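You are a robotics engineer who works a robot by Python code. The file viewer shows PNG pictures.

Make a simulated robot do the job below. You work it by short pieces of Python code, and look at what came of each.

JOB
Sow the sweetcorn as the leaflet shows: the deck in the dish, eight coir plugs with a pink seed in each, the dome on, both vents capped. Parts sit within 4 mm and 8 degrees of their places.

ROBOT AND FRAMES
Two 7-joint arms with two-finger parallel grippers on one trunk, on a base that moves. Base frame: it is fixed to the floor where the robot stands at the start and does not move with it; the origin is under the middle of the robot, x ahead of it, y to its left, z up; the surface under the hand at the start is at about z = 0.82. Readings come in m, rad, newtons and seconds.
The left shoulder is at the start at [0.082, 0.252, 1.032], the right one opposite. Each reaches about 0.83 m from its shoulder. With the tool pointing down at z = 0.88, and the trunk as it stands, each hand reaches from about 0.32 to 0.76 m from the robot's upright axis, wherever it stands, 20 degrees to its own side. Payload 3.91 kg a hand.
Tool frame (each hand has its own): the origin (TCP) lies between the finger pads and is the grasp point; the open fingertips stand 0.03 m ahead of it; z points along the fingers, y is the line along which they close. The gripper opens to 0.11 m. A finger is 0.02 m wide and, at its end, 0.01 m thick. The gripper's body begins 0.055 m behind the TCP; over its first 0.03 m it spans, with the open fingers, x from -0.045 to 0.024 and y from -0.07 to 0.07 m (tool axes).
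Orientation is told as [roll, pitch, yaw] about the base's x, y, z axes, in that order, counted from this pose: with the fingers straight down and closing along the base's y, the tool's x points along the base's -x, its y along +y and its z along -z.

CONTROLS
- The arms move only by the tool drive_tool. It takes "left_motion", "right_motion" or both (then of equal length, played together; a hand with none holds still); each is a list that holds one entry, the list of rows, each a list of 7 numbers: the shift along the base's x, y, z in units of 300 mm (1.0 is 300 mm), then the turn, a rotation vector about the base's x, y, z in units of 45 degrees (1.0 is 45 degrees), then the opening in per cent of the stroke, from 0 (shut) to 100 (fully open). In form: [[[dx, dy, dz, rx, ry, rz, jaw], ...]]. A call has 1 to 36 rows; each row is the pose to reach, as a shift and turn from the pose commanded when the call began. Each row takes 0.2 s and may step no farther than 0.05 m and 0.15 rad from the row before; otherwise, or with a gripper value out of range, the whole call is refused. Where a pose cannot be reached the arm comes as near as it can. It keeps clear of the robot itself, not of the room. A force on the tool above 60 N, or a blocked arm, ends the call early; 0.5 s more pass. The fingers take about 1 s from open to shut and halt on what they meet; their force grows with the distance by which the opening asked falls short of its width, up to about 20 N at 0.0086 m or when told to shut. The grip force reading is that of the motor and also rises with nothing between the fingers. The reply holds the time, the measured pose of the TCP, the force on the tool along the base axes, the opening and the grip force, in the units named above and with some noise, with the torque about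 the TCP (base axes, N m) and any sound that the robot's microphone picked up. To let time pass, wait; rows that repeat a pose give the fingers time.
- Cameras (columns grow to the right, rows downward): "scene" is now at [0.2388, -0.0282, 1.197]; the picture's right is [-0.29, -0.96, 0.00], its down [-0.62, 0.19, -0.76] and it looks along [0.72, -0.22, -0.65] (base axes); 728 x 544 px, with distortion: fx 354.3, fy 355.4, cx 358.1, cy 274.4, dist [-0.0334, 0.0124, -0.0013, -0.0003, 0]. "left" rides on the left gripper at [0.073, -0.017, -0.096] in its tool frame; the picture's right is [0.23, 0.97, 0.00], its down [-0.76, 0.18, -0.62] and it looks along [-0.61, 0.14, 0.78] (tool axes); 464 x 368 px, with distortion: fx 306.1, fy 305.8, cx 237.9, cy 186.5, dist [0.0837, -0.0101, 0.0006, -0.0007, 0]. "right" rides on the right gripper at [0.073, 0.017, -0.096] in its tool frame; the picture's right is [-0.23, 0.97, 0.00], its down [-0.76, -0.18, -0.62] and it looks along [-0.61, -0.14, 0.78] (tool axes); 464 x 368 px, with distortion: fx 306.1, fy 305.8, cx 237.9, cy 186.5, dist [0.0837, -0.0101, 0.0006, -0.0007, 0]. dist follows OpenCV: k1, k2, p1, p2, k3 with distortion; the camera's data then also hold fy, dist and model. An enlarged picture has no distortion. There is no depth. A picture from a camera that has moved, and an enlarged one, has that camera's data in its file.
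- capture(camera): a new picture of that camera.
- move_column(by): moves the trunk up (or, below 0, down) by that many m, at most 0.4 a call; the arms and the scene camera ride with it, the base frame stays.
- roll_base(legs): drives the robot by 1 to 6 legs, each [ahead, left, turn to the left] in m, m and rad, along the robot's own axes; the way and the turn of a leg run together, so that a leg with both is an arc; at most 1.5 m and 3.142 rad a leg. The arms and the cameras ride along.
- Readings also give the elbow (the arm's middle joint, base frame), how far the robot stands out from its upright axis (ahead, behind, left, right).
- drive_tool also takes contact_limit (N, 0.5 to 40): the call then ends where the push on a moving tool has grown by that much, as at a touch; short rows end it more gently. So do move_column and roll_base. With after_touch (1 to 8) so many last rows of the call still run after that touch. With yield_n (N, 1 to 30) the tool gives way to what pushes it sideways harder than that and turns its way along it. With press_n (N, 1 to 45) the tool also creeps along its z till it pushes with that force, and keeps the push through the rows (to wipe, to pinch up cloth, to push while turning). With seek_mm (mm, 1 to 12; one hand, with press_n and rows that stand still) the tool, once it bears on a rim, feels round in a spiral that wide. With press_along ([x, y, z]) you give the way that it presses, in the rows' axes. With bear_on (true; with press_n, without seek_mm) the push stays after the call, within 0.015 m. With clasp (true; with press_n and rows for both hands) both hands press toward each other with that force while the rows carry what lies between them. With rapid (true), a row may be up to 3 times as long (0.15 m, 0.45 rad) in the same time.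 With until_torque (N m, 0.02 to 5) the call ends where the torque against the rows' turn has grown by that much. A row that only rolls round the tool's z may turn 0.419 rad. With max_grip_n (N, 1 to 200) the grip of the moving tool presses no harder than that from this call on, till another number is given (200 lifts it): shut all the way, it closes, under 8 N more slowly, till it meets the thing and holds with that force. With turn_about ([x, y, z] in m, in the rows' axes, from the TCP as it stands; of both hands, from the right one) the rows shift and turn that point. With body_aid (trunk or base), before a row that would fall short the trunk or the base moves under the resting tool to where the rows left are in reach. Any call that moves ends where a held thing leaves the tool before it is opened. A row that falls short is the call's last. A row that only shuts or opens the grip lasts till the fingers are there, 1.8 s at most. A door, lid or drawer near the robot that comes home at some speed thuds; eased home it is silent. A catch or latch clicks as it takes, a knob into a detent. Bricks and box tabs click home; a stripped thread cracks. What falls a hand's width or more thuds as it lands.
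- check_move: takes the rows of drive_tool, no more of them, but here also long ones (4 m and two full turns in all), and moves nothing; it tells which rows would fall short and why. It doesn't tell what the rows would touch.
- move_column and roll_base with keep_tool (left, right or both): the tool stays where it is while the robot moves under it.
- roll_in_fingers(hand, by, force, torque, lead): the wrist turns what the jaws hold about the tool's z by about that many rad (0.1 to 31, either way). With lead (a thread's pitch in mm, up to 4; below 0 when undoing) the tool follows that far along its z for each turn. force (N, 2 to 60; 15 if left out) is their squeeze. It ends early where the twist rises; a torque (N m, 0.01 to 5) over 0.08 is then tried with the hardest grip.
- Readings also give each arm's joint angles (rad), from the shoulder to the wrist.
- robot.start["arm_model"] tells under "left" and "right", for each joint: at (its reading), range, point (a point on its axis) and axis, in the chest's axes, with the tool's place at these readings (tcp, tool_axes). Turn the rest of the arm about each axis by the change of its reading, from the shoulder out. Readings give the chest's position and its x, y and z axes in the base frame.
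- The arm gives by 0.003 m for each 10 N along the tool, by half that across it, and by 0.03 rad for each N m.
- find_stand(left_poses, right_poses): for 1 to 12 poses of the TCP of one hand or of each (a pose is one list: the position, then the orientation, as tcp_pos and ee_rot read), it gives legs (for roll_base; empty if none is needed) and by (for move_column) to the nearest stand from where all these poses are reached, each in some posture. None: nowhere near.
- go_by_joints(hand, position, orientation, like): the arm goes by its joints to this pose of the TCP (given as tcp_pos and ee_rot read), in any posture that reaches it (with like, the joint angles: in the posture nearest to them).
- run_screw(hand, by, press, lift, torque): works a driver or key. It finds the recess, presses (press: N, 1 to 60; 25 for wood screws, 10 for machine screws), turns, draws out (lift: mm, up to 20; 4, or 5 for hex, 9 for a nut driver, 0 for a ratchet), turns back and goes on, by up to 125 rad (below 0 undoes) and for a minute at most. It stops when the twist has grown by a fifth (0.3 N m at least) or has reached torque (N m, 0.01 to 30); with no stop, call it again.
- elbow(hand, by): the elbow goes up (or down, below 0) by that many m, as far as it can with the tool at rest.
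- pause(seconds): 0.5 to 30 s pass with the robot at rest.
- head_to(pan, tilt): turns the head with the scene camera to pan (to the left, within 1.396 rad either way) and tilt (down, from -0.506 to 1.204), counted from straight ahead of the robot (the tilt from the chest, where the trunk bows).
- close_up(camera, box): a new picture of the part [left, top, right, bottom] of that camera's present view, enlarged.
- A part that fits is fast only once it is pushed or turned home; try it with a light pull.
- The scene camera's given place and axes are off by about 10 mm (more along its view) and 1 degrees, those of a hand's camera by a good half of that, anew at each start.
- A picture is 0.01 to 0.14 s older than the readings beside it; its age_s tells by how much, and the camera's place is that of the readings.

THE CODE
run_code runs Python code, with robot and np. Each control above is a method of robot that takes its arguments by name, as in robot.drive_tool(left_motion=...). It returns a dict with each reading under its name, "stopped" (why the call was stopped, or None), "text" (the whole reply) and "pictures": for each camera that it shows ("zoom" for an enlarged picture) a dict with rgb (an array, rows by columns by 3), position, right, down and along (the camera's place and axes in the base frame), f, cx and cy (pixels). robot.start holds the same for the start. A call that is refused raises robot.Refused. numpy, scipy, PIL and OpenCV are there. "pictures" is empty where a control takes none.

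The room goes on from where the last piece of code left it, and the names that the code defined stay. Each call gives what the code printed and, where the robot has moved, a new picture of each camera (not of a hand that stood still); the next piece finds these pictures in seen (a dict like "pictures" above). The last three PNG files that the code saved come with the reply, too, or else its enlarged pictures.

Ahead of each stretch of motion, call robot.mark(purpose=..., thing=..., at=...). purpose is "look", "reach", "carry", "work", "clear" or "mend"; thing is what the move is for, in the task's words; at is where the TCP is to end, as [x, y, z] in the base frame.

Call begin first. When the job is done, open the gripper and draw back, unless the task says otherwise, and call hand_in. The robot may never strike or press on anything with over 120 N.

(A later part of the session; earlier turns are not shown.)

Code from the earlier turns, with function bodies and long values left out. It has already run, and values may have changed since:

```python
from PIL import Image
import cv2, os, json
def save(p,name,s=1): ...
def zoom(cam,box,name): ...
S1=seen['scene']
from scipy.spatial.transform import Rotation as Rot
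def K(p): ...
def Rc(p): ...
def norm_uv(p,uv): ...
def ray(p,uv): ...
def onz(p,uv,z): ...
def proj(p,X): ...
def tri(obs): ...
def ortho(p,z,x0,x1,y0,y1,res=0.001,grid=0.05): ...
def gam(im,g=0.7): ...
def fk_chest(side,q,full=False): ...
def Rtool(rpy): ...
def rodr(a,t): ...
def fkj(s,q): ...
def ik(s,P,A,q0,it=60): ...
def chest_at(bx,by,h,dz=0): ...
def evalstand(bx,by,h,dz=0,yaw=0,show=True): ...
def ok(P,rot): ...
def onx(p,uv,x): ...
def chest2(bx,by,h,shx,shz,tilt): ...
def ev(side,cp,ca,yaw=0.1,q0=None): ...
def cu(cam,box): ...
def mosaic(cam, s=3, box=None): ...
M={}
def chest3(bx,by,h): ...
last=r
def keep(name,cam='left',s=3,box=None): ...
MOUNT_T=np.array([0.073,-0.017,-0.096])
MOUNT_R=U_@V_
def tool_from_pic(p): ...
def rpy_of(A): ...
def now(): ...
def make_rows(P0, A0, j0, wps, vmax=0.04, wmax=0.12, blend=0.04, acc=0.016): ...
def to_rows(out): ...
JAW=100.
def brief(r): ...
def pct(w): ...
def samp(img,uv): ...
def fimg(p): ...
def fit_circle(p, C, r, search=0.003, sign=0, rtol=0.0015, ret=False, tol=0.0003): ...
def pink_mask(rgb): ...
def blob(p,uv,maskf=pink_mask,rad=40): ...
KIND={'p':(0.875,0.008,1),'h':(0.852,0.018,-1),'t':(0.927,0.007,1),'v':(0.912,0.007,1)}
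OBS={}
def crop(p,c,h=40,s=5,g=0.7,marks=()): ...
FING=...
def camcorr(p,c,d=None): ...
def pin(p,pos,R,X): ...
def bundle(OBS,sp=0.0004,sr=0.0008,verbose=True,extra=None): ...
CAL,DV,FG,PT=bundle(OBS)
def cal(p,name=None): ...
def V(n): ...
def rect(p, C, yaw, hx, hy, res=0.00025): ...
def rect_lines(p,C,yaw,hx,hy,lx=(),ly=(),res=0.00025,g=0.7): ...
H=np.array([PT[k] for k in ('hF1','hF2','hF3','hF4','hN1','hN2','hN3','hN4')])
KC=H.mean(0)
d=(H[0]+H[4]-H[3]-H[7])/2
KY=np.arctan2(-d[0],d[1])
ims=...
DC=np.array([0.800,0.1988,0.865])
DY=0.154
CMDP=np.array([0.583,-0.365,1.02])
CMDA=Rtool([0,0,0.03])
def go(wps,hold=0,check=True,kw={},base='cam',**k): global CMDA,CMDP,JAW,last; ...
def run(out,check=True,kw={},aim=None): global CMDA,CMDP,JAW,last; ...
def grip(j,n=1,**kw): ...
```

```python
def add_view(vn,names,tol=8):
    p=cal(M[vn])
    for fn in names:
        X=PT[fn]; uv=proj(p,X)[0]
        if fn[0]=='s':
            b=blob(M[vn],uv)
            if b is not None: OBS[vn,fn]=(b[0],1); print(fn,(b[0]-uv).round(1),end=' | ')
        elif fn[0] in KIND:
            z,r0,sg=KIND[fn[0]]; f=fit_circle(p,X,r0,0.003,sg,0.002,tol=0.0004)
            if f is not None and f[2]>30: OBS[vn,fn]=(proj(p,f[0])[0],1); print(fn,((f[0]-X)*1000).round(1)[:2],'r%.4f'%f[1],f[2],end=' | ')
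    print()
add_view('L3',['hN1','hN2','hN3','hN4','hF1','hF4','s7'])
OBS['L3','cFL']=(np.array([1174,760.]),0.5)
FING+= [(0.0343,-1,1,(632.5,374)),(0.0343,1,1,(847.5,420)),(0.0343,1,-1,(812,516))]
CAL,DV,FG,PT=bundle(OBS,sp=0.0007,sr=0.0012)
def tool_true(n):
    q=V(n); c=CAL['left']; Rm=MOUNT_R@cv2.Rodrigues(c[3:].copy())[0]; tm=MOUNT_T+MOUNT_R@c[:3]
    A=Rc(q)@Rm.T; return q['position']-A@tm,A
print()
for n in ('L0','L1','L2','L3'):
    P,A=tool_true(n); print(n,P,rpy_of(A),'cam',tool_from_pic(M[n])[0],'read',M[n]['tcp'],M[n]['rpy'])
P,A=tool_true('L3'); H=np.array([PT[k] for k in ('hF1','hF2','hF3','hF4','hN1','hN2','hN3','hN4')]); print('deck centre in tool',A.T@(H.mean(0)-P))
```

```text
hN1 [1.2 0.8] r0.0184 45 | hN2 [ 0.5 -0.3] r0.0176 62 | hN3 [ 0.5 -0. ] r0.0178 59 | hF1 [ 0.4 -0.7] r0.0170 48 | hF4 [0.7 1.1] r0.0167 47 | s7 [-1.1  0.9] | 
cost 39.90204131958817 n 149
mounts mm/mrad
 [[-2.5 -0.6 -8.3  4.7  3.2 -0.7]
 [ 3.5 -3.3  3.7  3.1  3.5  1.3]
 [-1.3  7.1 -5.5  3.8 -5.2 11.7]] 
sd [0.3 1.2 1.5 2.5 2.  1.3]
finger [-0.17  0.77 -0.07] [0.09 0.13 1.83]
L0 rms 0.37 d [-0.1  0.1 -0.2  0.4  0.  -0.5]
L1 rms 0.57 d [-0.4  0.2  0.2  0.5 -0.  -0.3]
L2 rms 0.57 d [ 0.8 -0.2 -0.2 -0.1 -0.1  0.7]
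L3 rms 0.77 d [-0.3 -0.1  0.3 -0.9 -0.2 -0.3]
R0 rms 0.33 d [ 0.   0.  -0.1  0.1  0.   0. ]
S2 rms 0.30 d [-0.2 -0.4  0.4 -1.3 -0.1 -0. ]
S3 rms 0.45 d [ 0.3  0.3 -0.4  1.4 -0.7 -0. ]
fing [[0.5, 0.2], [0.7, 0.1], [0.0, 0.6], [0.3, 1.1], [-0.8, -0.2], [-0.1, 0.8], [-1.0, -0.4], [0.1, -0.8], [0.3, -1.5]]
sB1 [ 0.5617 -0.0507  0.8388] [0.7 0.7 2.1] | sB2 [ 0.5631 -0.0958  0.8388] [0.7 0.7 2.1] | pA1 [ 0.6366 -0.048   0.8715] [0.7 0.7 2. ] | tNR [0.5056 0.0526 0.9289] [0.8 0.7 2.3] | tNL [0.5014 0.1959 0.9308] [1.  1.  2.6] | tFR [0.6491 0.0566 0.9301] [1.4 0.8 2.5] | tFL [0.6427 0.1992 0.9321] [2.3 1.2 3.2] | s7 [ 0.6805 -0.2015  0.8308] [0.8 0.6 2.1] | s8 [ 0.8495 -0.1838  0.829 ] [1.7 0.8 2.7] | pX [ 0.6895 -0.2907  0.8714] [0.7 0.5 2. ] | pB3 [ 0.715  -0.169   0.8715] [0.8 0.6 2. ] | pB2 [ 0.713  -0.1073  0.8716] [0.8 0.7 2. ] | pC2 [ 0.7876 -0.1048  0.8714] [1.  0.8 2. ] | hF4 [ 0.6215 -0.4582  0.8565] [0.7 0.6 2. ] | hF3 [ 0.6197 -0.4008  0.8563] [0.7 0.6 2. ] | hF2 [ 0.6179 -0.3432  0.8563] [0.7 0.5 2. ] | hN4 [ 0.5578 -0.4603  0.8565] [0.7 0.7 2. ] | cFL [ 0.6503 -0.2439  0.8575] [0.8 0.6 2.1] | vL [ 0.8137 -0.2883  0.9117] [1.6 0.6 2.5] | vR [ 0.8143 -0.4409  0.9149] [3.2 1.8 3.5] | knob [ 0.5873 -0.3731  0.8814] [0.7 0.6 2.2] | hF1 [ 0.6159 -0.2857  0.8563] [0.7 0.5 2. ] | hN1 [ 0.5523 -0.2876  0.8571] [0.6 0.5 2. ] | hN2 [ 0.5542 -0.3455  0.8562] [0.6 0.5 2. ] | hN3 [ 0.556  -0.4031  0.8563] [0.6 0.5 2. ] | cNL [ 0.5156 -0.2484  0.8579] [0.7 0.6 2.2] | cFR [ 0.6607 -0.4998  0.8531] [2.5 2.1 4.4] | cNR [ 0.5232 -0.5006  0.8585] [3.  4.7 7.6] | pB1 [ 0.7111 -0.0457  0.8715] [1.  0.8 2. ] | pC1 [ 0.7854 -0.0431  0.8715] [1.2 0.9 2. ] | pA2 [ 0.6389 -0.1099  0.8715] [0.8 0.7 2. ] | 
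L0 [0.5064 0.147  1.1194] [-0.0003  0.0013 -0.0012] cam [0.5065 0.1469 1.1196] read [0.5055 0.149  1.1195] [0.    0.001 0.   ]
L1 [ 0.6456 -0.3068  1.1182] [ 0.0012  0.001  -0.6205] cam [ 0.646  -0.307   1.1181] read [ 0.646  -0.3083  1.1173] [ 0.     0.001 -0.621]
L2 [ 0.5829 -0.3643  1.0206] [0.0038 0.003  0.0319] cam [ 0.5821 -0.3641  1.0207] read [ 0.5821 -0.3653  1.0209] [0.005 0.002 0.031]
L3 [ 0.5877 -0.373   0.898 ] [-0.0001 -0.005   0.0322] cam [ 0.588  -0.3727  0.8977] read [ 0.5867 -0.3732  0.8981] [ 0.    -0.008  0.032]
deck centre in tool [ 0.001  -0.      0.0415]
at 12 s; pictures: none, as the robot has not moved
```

```python
S1c=cal(dict(S1,cam='scene'))
print('leaflet corner',tri([(S1c,(446,123)),(V('S2'),(91,158))]))
for uv in [(260,76),(640,94),(1100,113)]: print('wall/bench',onz(V('S3'),uv,0.822))
for uv in [(1370,462),(1160,535)]: print('wall/bench L1',onz(V('L1'),uv,0.822))
print('leaf far',tri([(V('L0'),(646,533)),(V('S2'),(292,422))]),'leaf right',tri([(V('L0'),(492,445)),(V('S2'),(369,502))]),'leaf top',tri([(V('L0'),(555,292)),(V('S2'),(308,524))]))
print('planter far corner',tri([(V('L0'),(360,525)),(V('S2'),(495,530))]))
robot.mark(purpose="reach",thing="deck",at=[0.587,-0.373,0.897])
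grip(0)
```

```text
leaflet corner (array([0.6263, 0.2994, 1.085 ]), [0.0006, 0.0006])
wall/bench [0.9207 0.0808 0.822 ]
wall/bench [ 0.9337 -0.2374  0.822 ]
wall/bench [ 0.9519 -0.6014  0.822 ]
wall/bench L1 [ 0.9307 -0.0628  0.822 ]
wall/bench L1 [ 0.9382 -0.1669  0.822 ]
leaf far (array([0.6062, 0.1442, 0.9836]), [0.0015, 0.0015]) leaf right (array([0.5958, 0.0918, 0.9656]), [0.0004, 0.0004]) leaf top (array([0.5257, 0.1074, 0.9989]), [0.001, 0.001])
planter far corner (array([0.6864, 0.0328, 0.9072]), [0.0005, 0.0005])
rows 1 aim None cam-cmd mm [1.  1.4 1.3] mrad [ 5. -2.  2.]
t 12.6 stopped None | cam-tcp [ 0.5881 -0.3727  0.8976] [ 0.001 -0.005  0.032] | read [0.5868, -0.3731, 0.898] [-0.002, -0.008, 0.032] | F [0.4, -0.1, 0.6] M [-0.04, 0.04, -0.02] w 0.0167 g 19.0 | elb [0.6105, -0.0831, 1.1877] q [1.649, 0.264, -1.836, 1.368, -1.655, 1.25, -1.349]
  >> left joints allow a turn about the tool's z of: [1.571, -4.363]
at 13 s; pictures: scene, left
```

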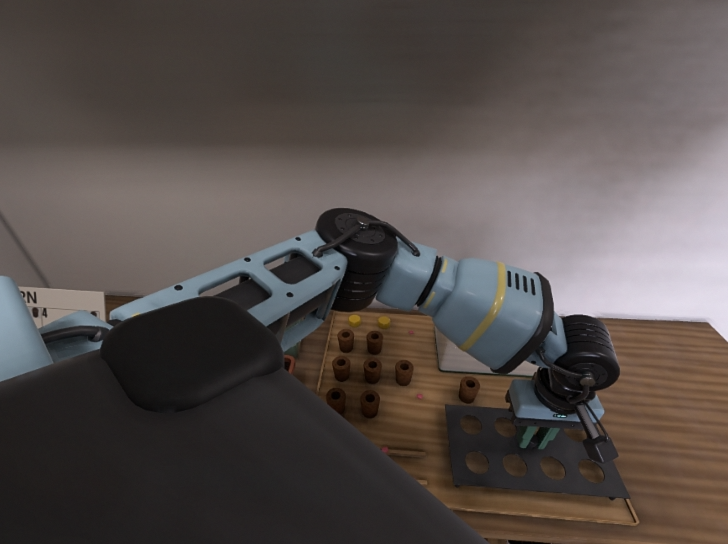

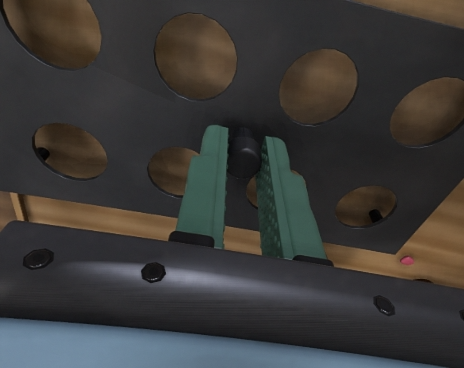

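```python
robot.mark(purpose="carry",thing="deck",at=[0.801,0.199,0.897])
go([([0.587,-0.373,1.02],KY,0),([0.795,-0.08,1.035],0.11,0),([0.801,0.199,1.015],DY,0),([0.801,0.199,0.95],DY,0)],vmax=0.04,acc=0.009,blend=0.06)
keep('L4',box=[0,0,464,275]); keep('S4','scene',5,[200,250,345,400])
Image.fromarray(gam(M['L4']['rgb'],0.7)).save('a.png');Image.fromarray(gam(M['S4']['rgb'],0.7)).save('b.png')
```

```text
rows 24 aim [0.801 0.199 0.95 ] cam-cmd mm [-0.6  0.8  1. ] mrad [ 4.  2. -2.]
t 17.7 stopped None | cam-tcp [0.7994 0.1985 0.9496] [-0.001  0.004  0.151] | read [0.8003, 0.1984, 0.9503] [0.001, -0.002, 0.151] | F [0.6, -0.3, -1.5] M [0.02, 0.02, -0.02] w 0.0167 g 20.1 | elb [0.5293, 0.3144, 1.2305] q [1.677, 1.571, -1.773, 1.459, -1.536, 1.264, -2.487]
  >> left joints allow a turn about the tool's z of: [0.524, -5.411]
at 18 s; pictures: scene, left, a.png, b.png
```

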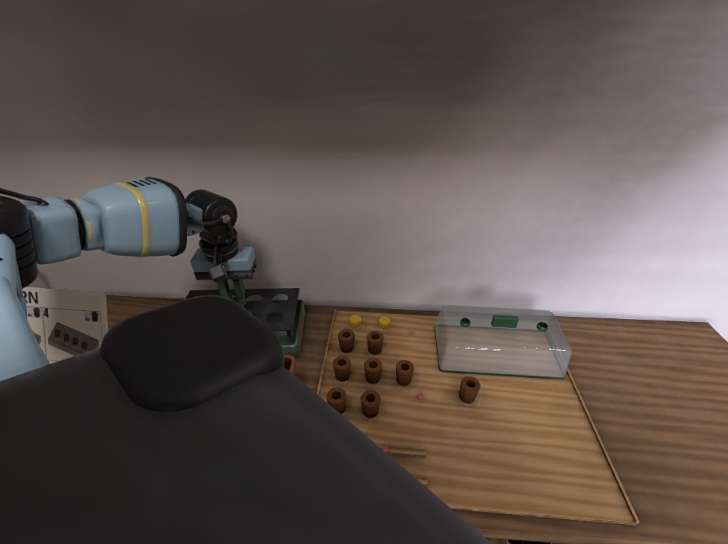

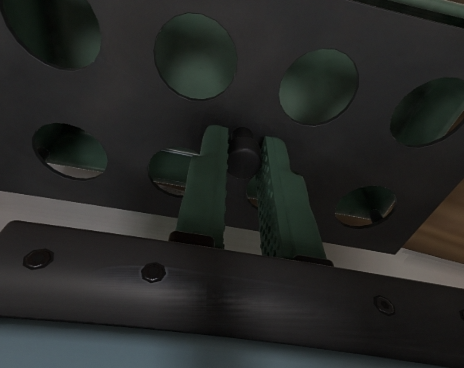

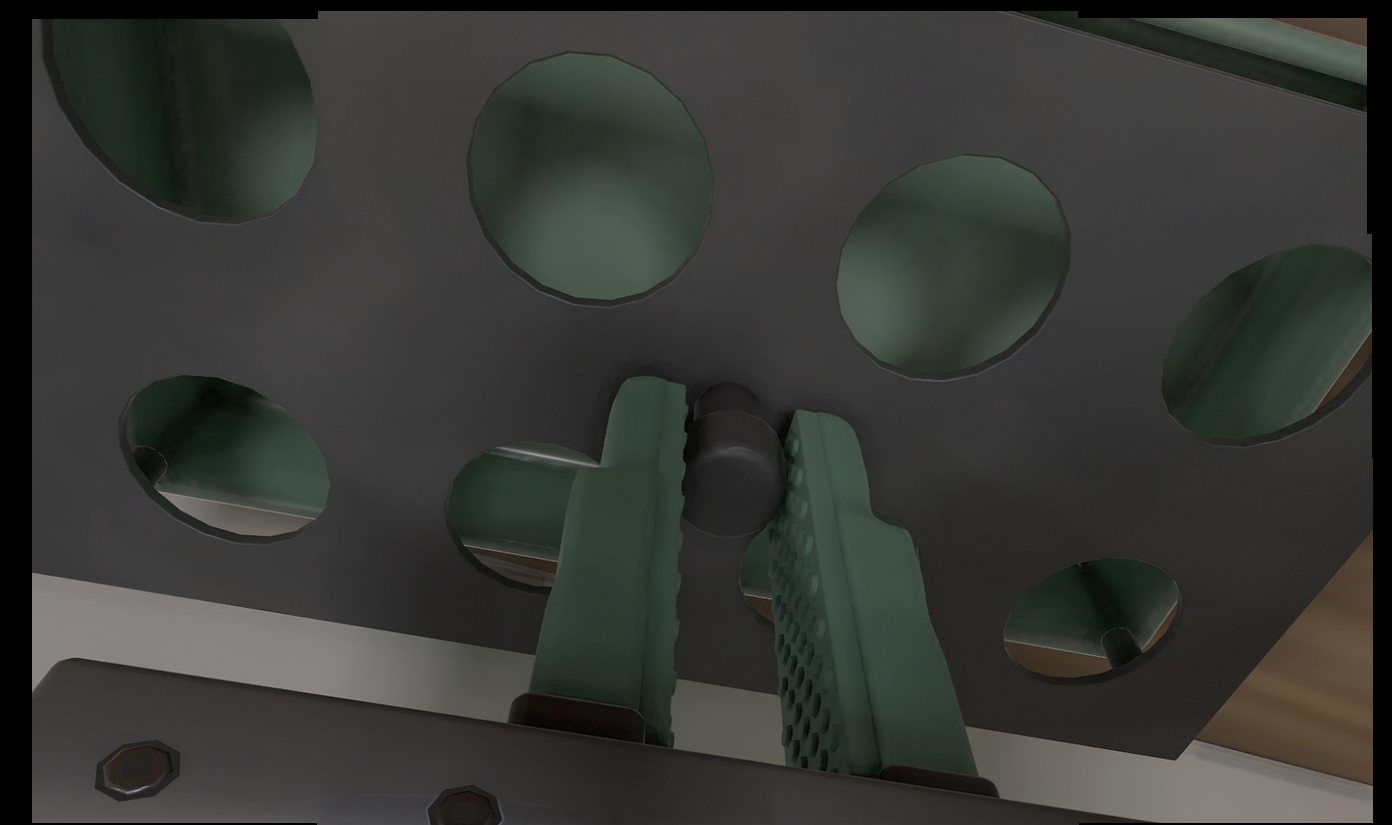

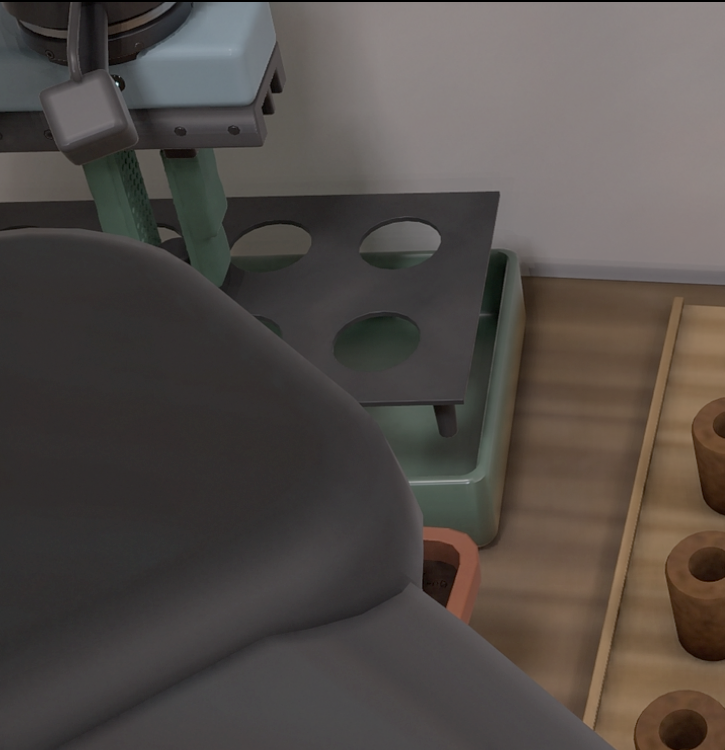

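```python
im=rect_lines(V('L4'),DC,DY,0.085,0.145,(-0.0735,-0.0705,0.0705,0.0735),(-0.134,-0.131,0.131,0.134),res=0.0002,g=0.6)
Image.fromarray(im).save('a.png')
```

```text
at 18 s; pictures: a.png
```

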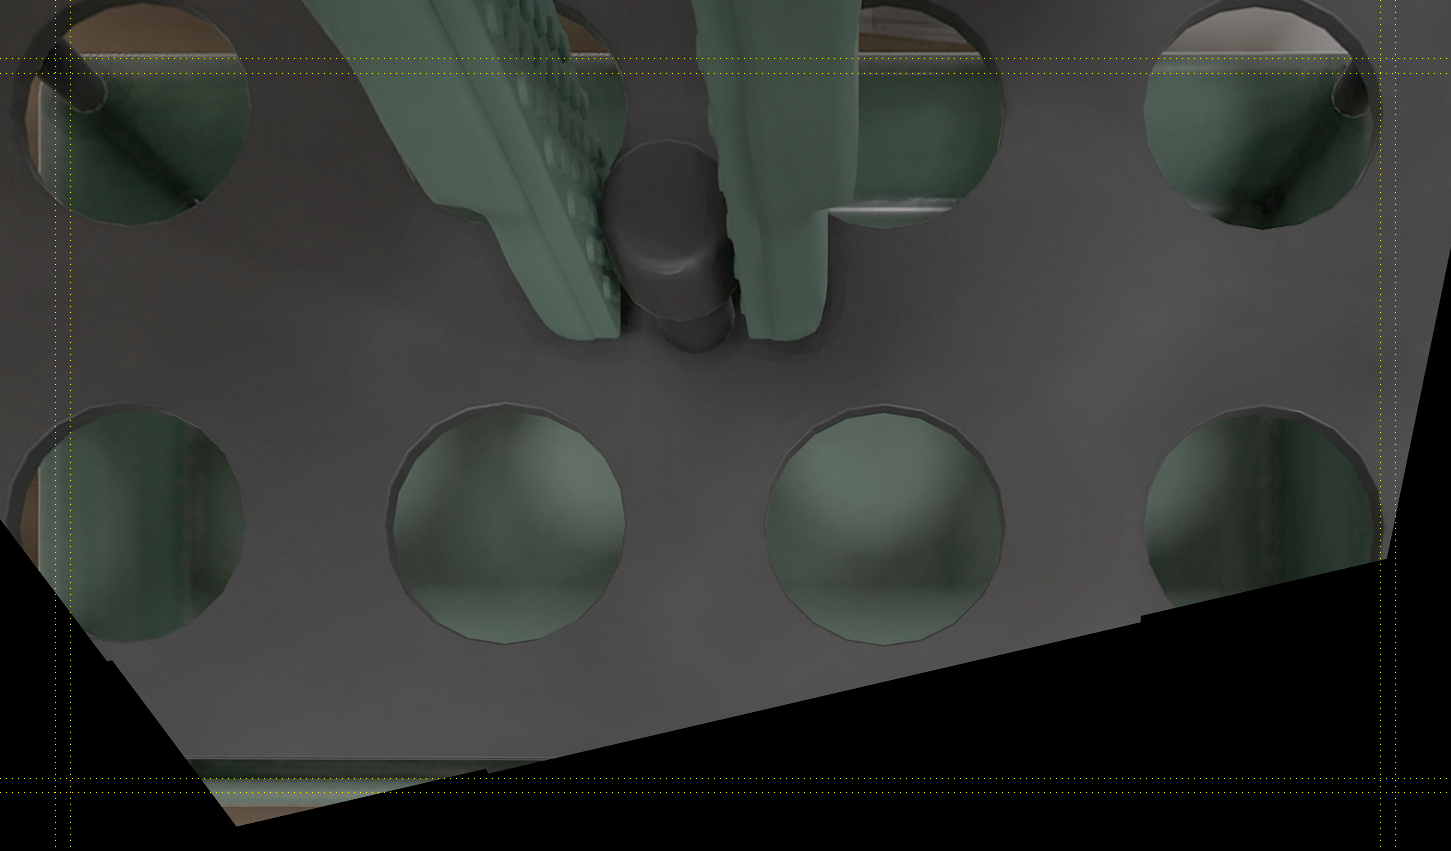

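```python
go([([0.7991,0.2002,0.925],[0,-0.003,0.156],0),([0.7991,0.2002,0.891],[0,-0.003,0.156],0)],vmax=0.005,acc=0.005,wmax=0.03,kw=dict(contact_limit=4))
p=cu('scene',[230,270,340,370]); Image.fromarray(gam(p['rgb'])).save('b.png')
```

```text
rows 13 aim [0.7991 0.2002 0.891 ] cam-cmd mm [0.3 0.5 7.2] mrad [ 4. -2.  1.]
t 20.9 stopped stopped in row 13 (left hand): the force on the tool changed by as much as was asked; the commanded pose now lies on the row's line, as far along as the tool got | cam-tcp [0.8    0.1999 0.8972] [-0.001 -0.007  0.159] | read [0.8004, 0.2012, 0.8981] [-0.001, -0.008, 0.159] | F [0.3, -0.4, -0.1] M [-0.01, 0.02, 0.0] w 0.0167 g 20.3 | elb [0.5427, 0.3032, 1.2218] q [1.567, 1.515, -1.826, 1.396, -1.501, 1.098, -2.494]
  >> left joints allow a turn about the tool's z of: [0.349, -5.411]
at 21 s; pictures: scene, left, b.png
```

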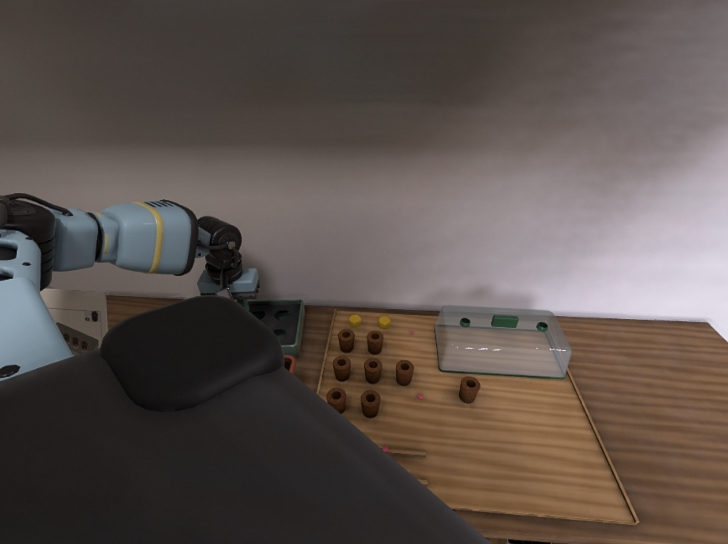

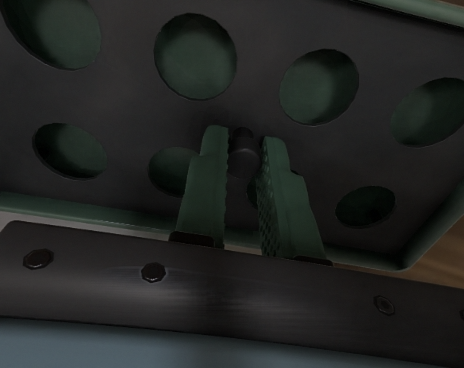

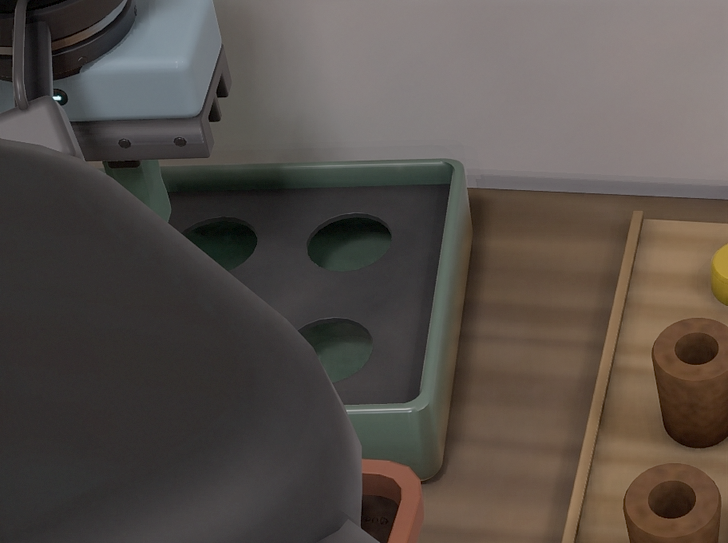

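```python
keep('L5',box=[0,0,464,290])
Image.fromarray(gam(M['L5']['rgb'],0.6)).save('a.png')
im=rect_lines(V('L5'),[0.7981,0.2003,0.867],0.156,0.085,0.145,(-0.0745,-0.0705,0.0705,0.0745),(-0.134,-0.130,0.130,0.134),res=0.0002,g=0.6)
Image.fromarray(im).save('b.png')
```

```text
at 21 s; pictures: a.png, b.png
```

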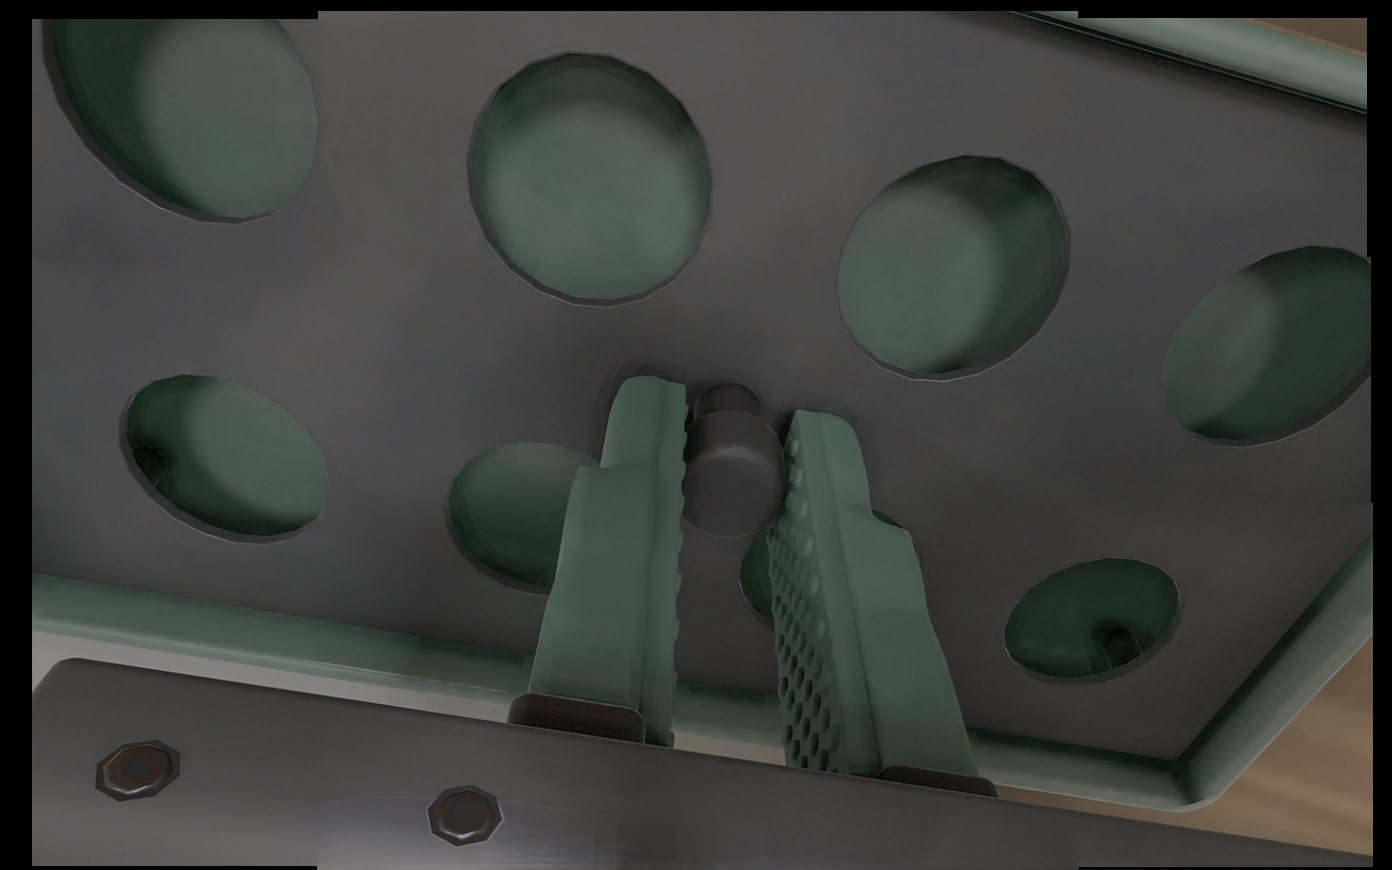

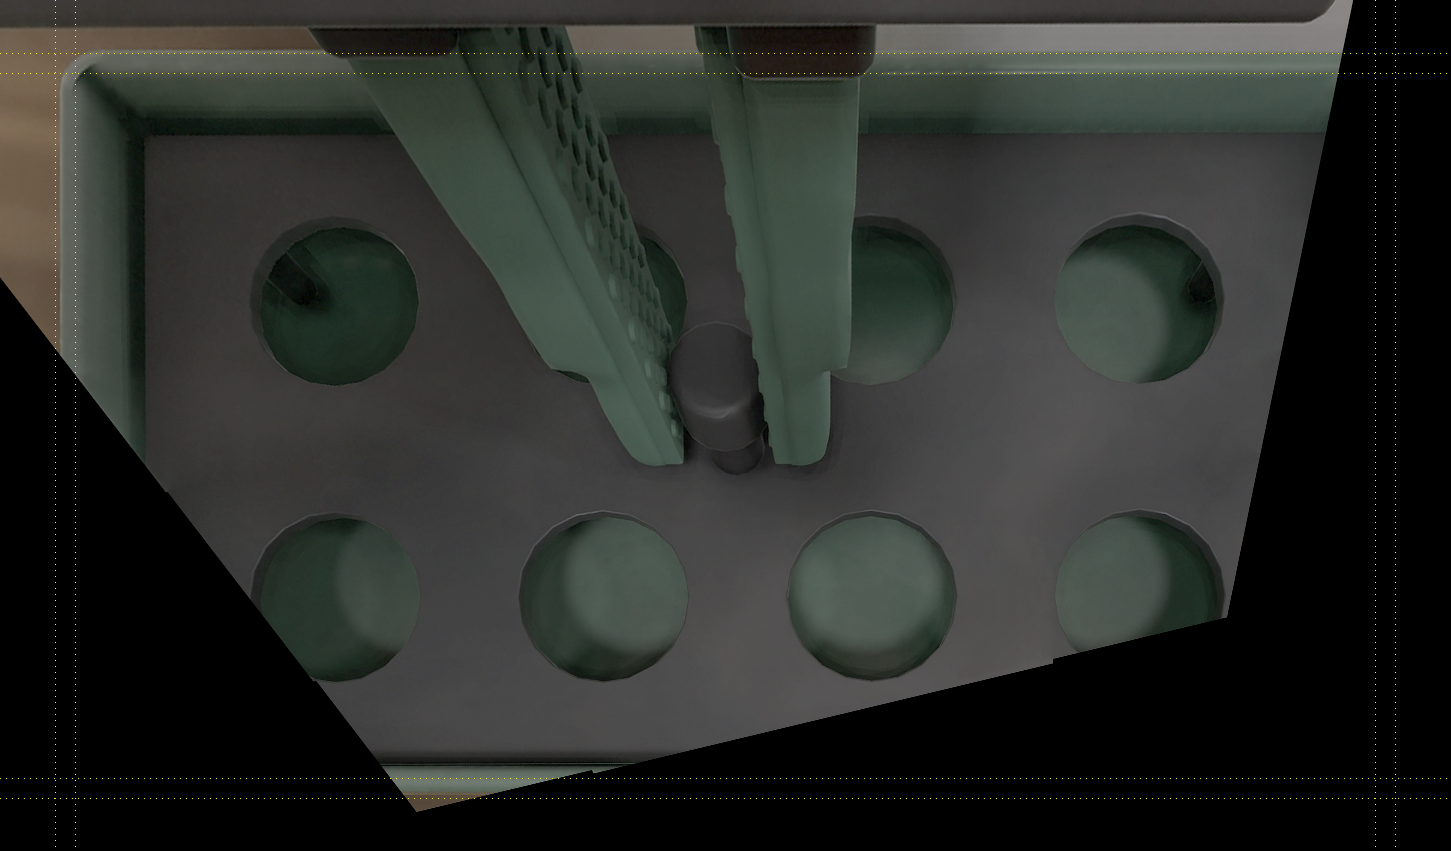

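```python
for vn,fn in (('L1','pX'),('L1','pB3'),('L2','pB3'),('S3','pA2')):
    f=fit_circle(V(vn),PT[fn],0.017,0.003,0,0.002); print(vn,fn,f[0]-PT[fn],f[1],f[2])
def holes_of(C,yaw):
    Rz=Rot.from_euler('z',yaw).as_matrix()
    return {r_+str(i+1):C+Rz@[sx*0.0318,(1.5-i)*0.0576,0] for r_,sx in (('F',1),('N',-1)) for i in range(4)}
def deck_fit(p,C,yaw,names=None,verbose=True):
    Hs=holes_of(C,yaw); L=holes_of(np.zeros(3),0); a=[];b=[]
    for k,X in Hs.items():
        if names and k not in names: continue
        f=fit_circle(p,X,0.0178,0.003,0,0.0012,tol=0.0004)
        if f is not None and f[2]>28: a.append(L[k][:2]); b.append(f[0][:2]); 
        if verbose and f is not None: print(k,((f[0]-X)*1000).round(1)[:2],'r%.4f'%f[1],f[2],end=' | ')
    a=np.array(a);b=np.array(b); a0,b0=a-a.mean(0),b-b.mean(0)
    y=np.arctan2((a0[:,0]*b0[:,1]-a0[:,1]*b0[:,0]).sum(),(a0*b0).sum()); R2=np.array([[np.cos(y),-np.sin(y)],[np.sin(y),np.cos(y)]])
    return np.r_[b.mean(0)-R2@a.mean(0),C[2]],y,np.sqrt((b0**2).sum()/(a0**2).sum())
KC2,KY2,sc=deck_fit(V('L5'),np.array([0.799,0.200,0.8562]),0.159); print(KC2,KY2,sc)
HOLE=holes_of(KC2,KY2)
EST_P,EST_A=now()
def run(out,check=True,kw={},aim=None):
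    global last,JAW,EST_P,EST_A
    rows=to_rows(out)
    if check:
        c=robot.check_move(left_motion=rows)['text']
        if 'every row is in reach' not in c: print('CHECK:',c); raise RuntimeError('not in reach')
    last=robot.drive_tool(left_motion=rows,**kw); JAW=out[-1][6]
    P,A=now(); pP=EST_P+out[-1][:3]; pA=Rot.from_rotvec(out[-1][3:6]).as_matrix()@EST_A
    e=P-pP; ea=Rot.from_matrix(A@pA.T).as_rotvec()
    if last['stopped']: EST_P,EST_A=P,A
    elif np.abs(out[-1][:6]).max()>0: EST_P=pP+0.35*e; EST_A=Rot.from_rotvec(0.35*ea).as_matrix()@pA
    r=last
    print('[%d rows t%.1f]'%(len(out),r['clock']),'tcp',P.round(4),rpy_of(A).round(3),'miss',None if aim is None else ((P-aim)*1000).round(1),'read',((r['left_tcp_pos']-P)*1000).round(1),'F',r['left_ft_force'],'w',r['left_width'],'g',r['left_grip_force'],'elb',np.round(r['left_elbow'],3),'q4,7',r['left_joint angles'][3],r['left_joint angles'][6],'leaflet %.3f'%leaf_clear())
    if r['stopped']: print('  STOP',r['stopped'][:110])
    known=('clock','left_','right_','trunk travel','robot x','stands out','chest ','head pan','stopped','left joints allow')
    for ln in r['text'].split('\n'):
        if ln and not ln.startswith(known): print('  >>',ln)
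    return last
def go(wps,hold=0,check=True,kw={},base='est',pre=None,**k):
    P0,A0=now() if base=='cam' else (EST_P.copy(),EST_A.copy())
    j0=JAW if pre is None else pre[-1]
    out=make_rows(P0,A0,j0,wps,**k)
    if pre is not None: out=np.vstack([[[0,0,0,0,0,0,j] for j in pre],out])
    if hold: out=np.vstack([out]+[out[-1:]]*hold)
    return run(out,check,kw,np.array(wps[-1][0]))
LEAF=np.array([[0.6263-0.134*t-0.035*y,0.2994+y,1.085-0.261*t] for t in np.linspace(0,0.4,9) for y in np.linspace(0,0.3,31)])
def arm_clear(E,W):
    t=np.linspace(0,1,21); rr=np.interp(t,[0,0.12,0.2,0.4,0.57,0.75,0.8,1],[0.075,0.06,0.04,0.04,0.052,0.056,0.045,0.05])
    Pn=E+np.outer(t,W-E); return (np.linalg.norm(Pn[:,None]-LEAF[None],axis=2).min(1)-rr).min()
def leaf_clear():
    A=Rtool(last['left_ee_rot']); return arm_clear(np.array(last['left_elbow']),np.array(last['left_tcp_pos'])-0.19*A[:,2])
print(leaf_clear())
ZP=0.8915; WO=pct(0.046)
robot.mark(purpose="clear",thing="deck",at=[0.80,0.20,0.95])
grip(pct(0.034))
robot.mark(purpose="reach",thing="coir plug",at=[*PT['pC1'][:2],ZP])
X=PT['pC1']
go([([0.80,0.20,0.955],0.156,WO),([X[0],X[1],0.95],0.08,WO),([X[0],X[1],ZP],0.08,WO)],acc=0.012,blend=0.035)
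def snap(X,half=0.045,cam='left'):
    p=cal(dict(robot.capture(camera=cam)['pictures'][cam],cam=cam)); uv=proj(p,X)[0]; d=(np.array(X)-p['position'])@p['along']; h=half/d*p['f']; H,W=p['rgb'].shape[:2]
    h=max(h,W/12); hv=h*H/W; l=np.clip(uv[0]-h,0,W-2*h); t=np.clip(uv[1]-hv,0,H-2*hv)
    q=cu(cam,[l,t,l+2*h,t+2*hv]); q['cam']=cam; return cal(q)
p=snap(X); f=fit_circle(p,X,0.0084,0.003,1); P,A=now(); print('plug',f,'in tool',A.T@(f[0]-P)); Image.fromarray(gam(p['rgb'])).save('a.png')
```

```text
L1 pX [-0.0009  0.0001  0.    ] 0.017802513615234605 54
L1 pB3 [-0.001  -0.0007  0.    ] 0.017808749279137785 54
L2 pB3 [0. 0. 0.] 0.01687683960018556 43
S3 pA2 [-0.0014  0.      0.    ] 0.01779444912056216 48
F1 [-0.1 -0.9] r0.0169 53 | F2 [-0.1 -0.5] r0.0177 36 | F3 [ 0.8 -0.2] r0.0184 44 | F4 [ 0.9 -0.9] r0.0182 53 | N1 [0.2 0.4] r0.0182 49 | N2 [ 0.3 -0. ] r0.0182 69 | N3 [ 0.4 -0.5] r0.0183 68 | N4 [ 0.4 -0.9] r0.0183 44 | [0.7993 0.1996 0.8562] 0.1605799464767364 1.0033147426585902
0.048344483871945815
[1 rows t21.4] tcp [0.7999 0.1999 0.8971] [-0.001 -0.007  0.159] miss None read [0.5 1.2 0.9] F [0.0, -0.5, -0.2] w 0.0338 g 0.0 elb [0.543 0.303 1.222] q4,7 1.396 -2.494 leaflet 0.048
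[12 rows t24.2] tcp [ 0.785  -0.0433  0.8912] [-0.002  0.004  0.078] miss [-0.4 -0.2 -0.3] read [-0.3  0.8  0.4] F [-0.8, 0.0, 0.0] w 0.0455 g 0.0 elb [0.616 0.188 1.196] q4,7 1.499 -2.016 leaflet 0.083
plug (array([ 0.7858, -0.0424,  0.8715]), np.float64(0.008657219779665435), 71) in tool [-0.001   0.0009  0.0197]
at 24 s; pictures: scene, left, a.png
```

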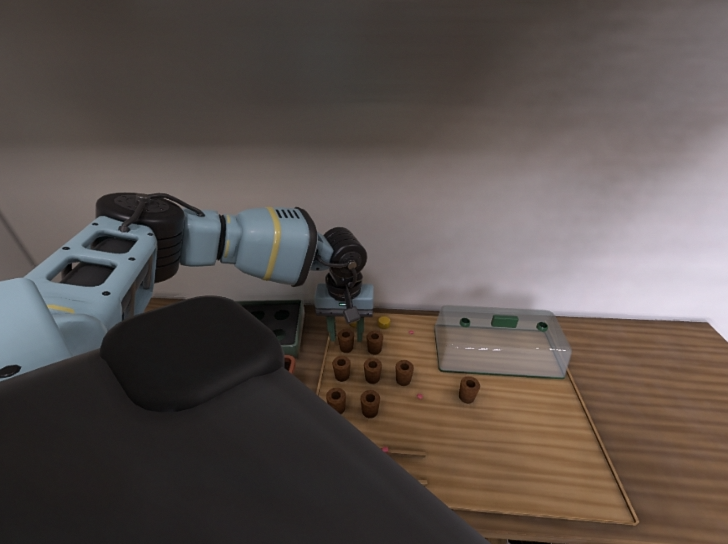

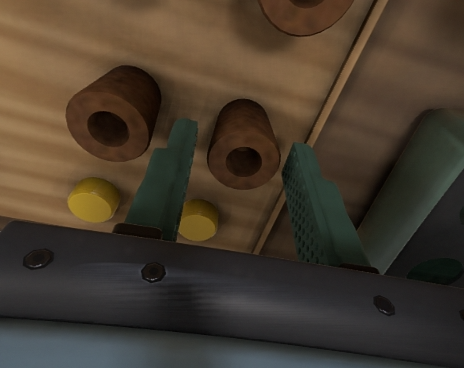

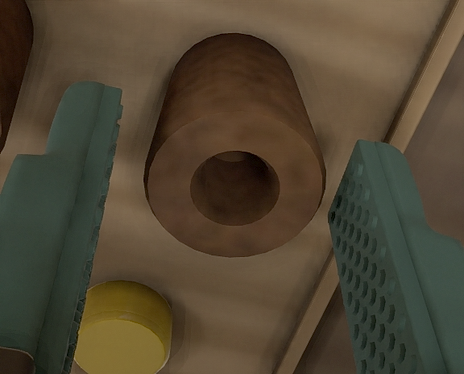

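```python
keep('L6',box=[0,0,464,275])
f=fit_circle(p,f[0],0.017,0.002,0,0.001); print('outer',f)
grip(0,max_grip_n=8)
robot.mark(purpose="carry",thing="coir plug",at=[*HOLE['F1'][:2],ZP])
Hh=HOLE['F1']; YH=0.2
go([([X[0],X[1],0.968],0.08,0),([Hh[0]-0.001,Hh[1]-0.001,0.968],YH,0),([Hh[0]-0.001,Hh[1]-0.001,0.932],YH,0)],acc=0.012,blend=0.025)
P,A=now(); p=snap(P+A@[0,0,0.04],0.07); f=fit_circle(p,P+A@[-0.001,0,0.0197],0.0085,0.003,1); print('plug in tool',A.T@(f[0]-P),f)
g=fit_circle(p,Hh,0.018,0.003,0,0.001); print('hole',g,Hh)
Image.fromarray(gam(p['rgb'],0.6)).save('a.png')
```

```text
outer (array([ 0.7858, -0.0423,  0.8715]), np.float64(0.016847426577003746), 49)
[1 rows t25.2] tcp [ 0.785  -0.0431  0.8912] [-0.003  0.004  0.078] miss None read [-0.3  0.8  0.4] F [0.1, -0.2, 0.0] w 0.035 g 7.6 elb [0.616 0.188 1.196] q4,7 1.501 -2.016 leaflet 0.083
[14 rows t28.4] tcp [0.815  0.2888 0.9315] [-0.001 -0.002  0.196] miss [-0.9 -0.2 -0.5] read [1.4 0.3 1. ] F [-0.1, -0.8, -0.1] w 0.035 g 7.4 elb [0.525 0.315 1.229] q4,7 1.182 -2.751 leaflet 0.053
plug in tool [-0.0009 -0.0002  0.0197] (array([0.816 , 0.2887, 0.9118]), np.float64(0.008661362687236225), 70)
hole (array([0.8167, 0.2897, 0.8562]), np.float64(0.018452620456770312), 37) [0.8169 0.2899 0.8562]
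at 28 s; pictures: scene, left, a.png
```

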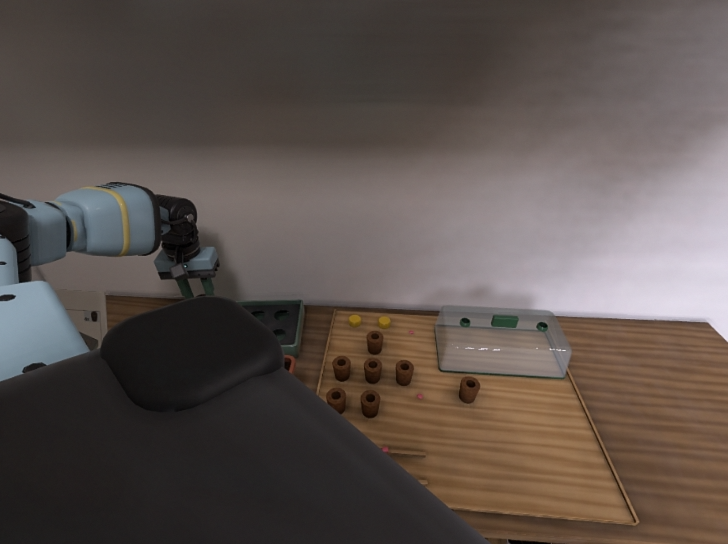

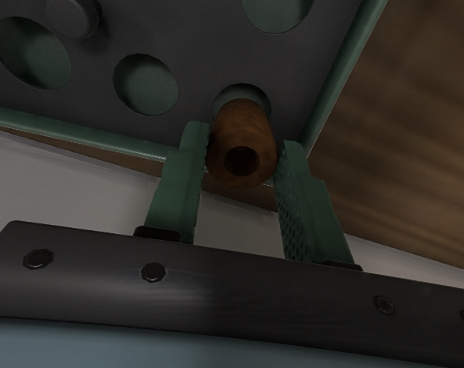

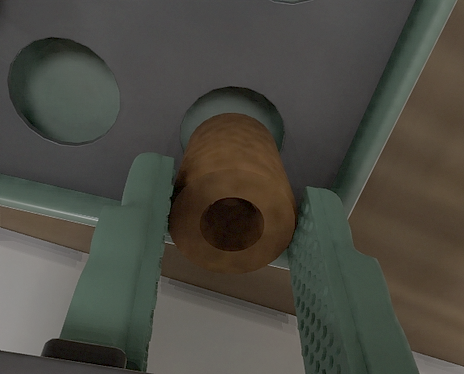

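```python
P,A=now(); d=(Hh-f[0]); 
go([([P[0]+d[0],P[1]+d[1],0.922],None,0),([P[0]+d[0],P[1]+d[1],0.8885],None,0)],base='cam',vmax=0.005,acc=0.005,kw=dict(contact_limit=2.5))
P,A=now(); p=snap(P+A@[0,0,0.03],0.06); f=fit_circle(p,P+A@[-0.001,0,0.0197],0.0085,0.003,1); print('plug in tool',A.T@(f[0]-P),f,f[0]-Hh)
Image.fromarray(gam(p['rgb'],0.6)).save('a.png')
```

```text
[10 rows t31.1] tcp [0.8167 0.2909 0.8904] [ 0.001 -0.     0.195] miss [0.8 0.9 1.9] read [-1.2  0.   0.6] F [0.0, -0.3, 0.1] w 0.035 g 7.4 elb [0.538 0.307 1.218] q4,7 1.107 -2.791 leaflet 0.035
  STOP stopped in row 10 (left hand): the force on the tool changed by as much as was asked; the commanded pose now l
plug in tool [-0.0009 -0.0002  0.0197] (array([0.8177, 0.2909, 0.8707]), np.float64(0.008651336181412499), 70) [0.0008 0.001  0.0145]
at 31 s; pictures: scene, left, a.png
```

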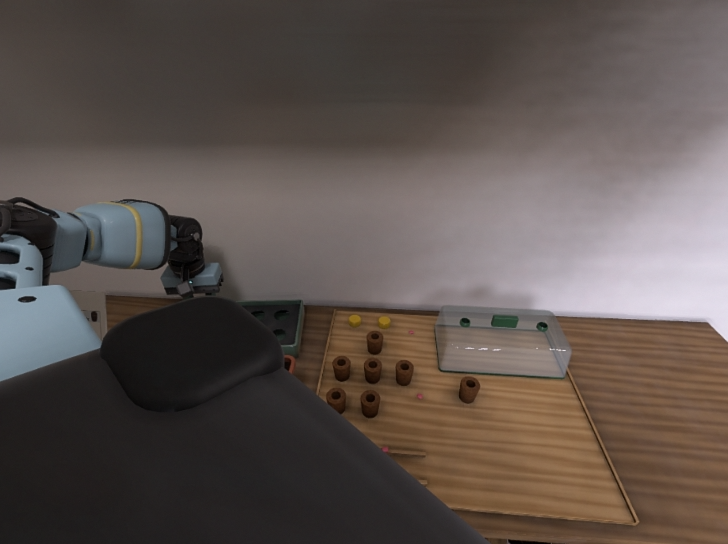

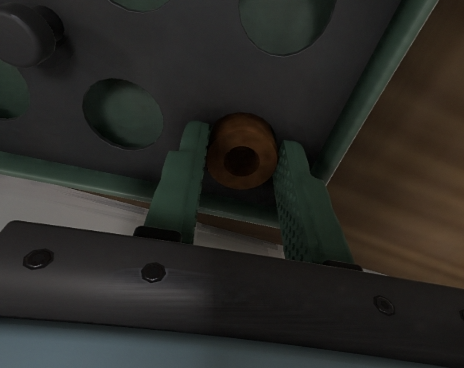

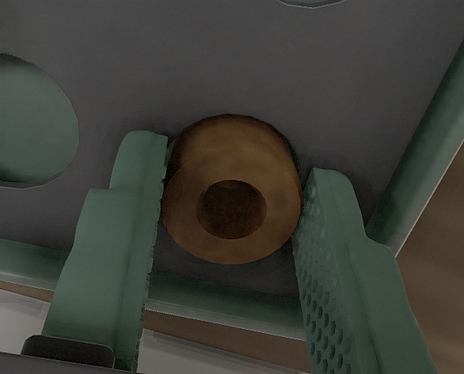

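```python
PLUG={}
PLUG['F1']=f[0].copy()
SHOTS=[]
def via(a,b,z,yaw,j):
    # keep behind the planter's far corner
    t=(0.01-a[1])/(b[1]-a[1]); x=a[0]+t*(b[0]-a[0])
    return [([0.76,0.0,z],yaw,j)] if 0<t<1 and x<0.75 else []
def plug_pick(name,yaw=0.08):
    X=PT[name]; P,A=now()
    robot.mark(purpose="clear",thing="coir plug",at=[float(v) for v in P])
    grip(pct(0.045))
    robot.mark(purpose="reach",thing="coir plug",at=[float(X[0]),float(X[1]),ZP])
    y0=rpy_of(A)[2]
    go([([P[0],P[1],0.955],y0,pct(0.045))]+via(P,X,0.96,(y0+yaw)/2,WO)+[([X[0],X[1],0.952],yaw,WO),([X[0],X[1],ZP],yaw,WO)],acc=0.012,blend=0.03)
    p=snap(X); f=fit_circle(p,X,0.0085,0.003,1); P,A=now(); e=A.T@(f[0]-P); print('plug in tool',(e*1000).round(1),f[1:]); SHOTS.append(gam(p['rgb'],0.6))
    assert f[2]>40 and abs(e[0])<0.003 and abs(e[1])<0.0022
    grip(0,max_grip_n=8)
    assert 0.031<last['left_width']<0.037
    return e
def plug_place(hn,e,yaw=0.16):
    Hh=HOLE[hn]; P,A=now(); y0=rpy_of(A)[2]
    T_=Hh-Rtool([0,0,yaw])@[e[0],0,0]
    robot.mark(purpose="carry",thing="coir plug",at=[float(T_[0]),float(T_[1]),0.8905])
    go([([P[0],P[1],0.968],y0,0)]+via(P,Hh,0.97,(y0+yaw)/2,0)+[([T_[0],T_[1],0.968],yaw,0),([T_[0],T_[1],0.930],yaw,0)],acc=0.012,blend=0.025)
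    P,A=now(); p=snap(P+A@[0,0,0.04],0.06); f=fit_circle(p,P+A@[e[0],0,e[2]],0.0085,0.003,1); g=fit_circle(p,Hh,0.0182,0.003,0,0.0006)
    e2=A.T@(f[0]-P); print('held',(e2*1000).round(1),f[1:],'hole seen',None if g is None else (((g[0]-Hh)*1000).round(1),g[1:])); SHOTS.append(gam(p['rgb'],0.6))
    assert f[2]>35 and abs(e2[0]-e[0])<0.0015 and abs(e2[1])<0.0015
    d=(Hh-f[0])*0.7
    go([([P[0]+d[0],P[1]+d[1],0.921],None,0),([P[0]+d[0],P[1]+d[1],0.8885],None,0)],base='cam',vmax=0.005,acc=0.005,kw=dict(contact_limit=2.5))
    P,A=now(); p=snap(P+A@[0,0,0.03],0.06); f=fit_circle(p,P+A@[e[0],0,e[2]],0.0085,0.003,1); print('seated',((f[0]-Hh)*1000).round(1),f[1:]); SHOTS.append(gam(p['rgb'],0.6))
    assert P[2]<0.8925
    PLUG[hn]=f[0].copy()
def sheet(n=3,name='a.png'):
    ims=[cv2.resize(s,(464,374)) for s in SHOTS]
    while len(ims)%n: ims.append(np.zeros_like(ims[0]))
    Image.fromarray(np.vstack([np.hstack(ims[i:i+n]) for i in range(0,len(ims),n)])).save(name); SHOTS.clear()
try:
    e=plug_pick('pC2'); plug_place('F2',e)
finally: sheet()
```

```text
[1 rows t31.7] tcp [0.8168 0.2904 0.8904] [-0.007 -0.003  0.196] miss None read [-0.5 -0.7  1.4] F [0.6, -0.2, 0.4] w 0.0453 g 0.0 elb [0.538 0.307 1.218] q4,7 1.105 -2.8 leaflet 0.035
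[16 rows t35.3] tcp [ 0.7869 -0.1057  0.8924] [-0.007  0.003  0.083] miss [-0.7 -1.   0.9] read [ 1.   0.6 -0.5] F [0.6, 0.5, -0.8] w 0.0453 g 0.2 elb [0.628 0.144 1.176] q4,7 1.408 -1.958 leaflet 0.105
plug in tool [-0.9  0.8 21. ] (np.float64(0.008687446534408777), 70)
[1 rows t36.1] tcp [ 0.787  -0.1057  0.8924] [-0.007  0.002  0.083] miss None read [ 1.   0.5 -0.5] F [0.1, -0.7, 0.5] w 0.0353 g 8.1 elb [0.628 0.144 1.176] q4,7 1.408 -1.958 leaflet 0.105
[15 rows t39.6] tcp [0.8267 0.233  0.9314] [0.002 0.002 0.164] miss [1.4 0.1 1.4] read [ 0.1  0.4 -0.3] F [-0.6, 0.6, -0.4] w 0.0353 g 7.5 elb [0.543 0.3   1.221] q4,7 1.241 -2.639 leaflet 0.062
held [-0.6 -0.2 21. ] (np.float64(0.008693952425520802), 68) hole seen (array([0.3, 0.1, 0. ]), (np.float64(0.018045975998111263), 44))
[10 rows t42.1] tcp [0.825  0.2306 0.8923] [0.001 0.003 0.165] miss [-1.  -2.4  3.8] read [-1.2  3.1 -0. ] F [0.6, 0.5, 0.0] w 0.0353 g 6.9 elb [0.549 0.291 1.209] q4,7 1.194 -2.656 leaflet 0.045
  STOP stopped in row 10 (left hand): the force on the tool changed by as much as was asked; the commanded pose now l
seated [-0.6 -2.5 15.1] (np.float64(0.008695940516390438), 72)
at 42 s; pictures: scene, left, a.png
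```

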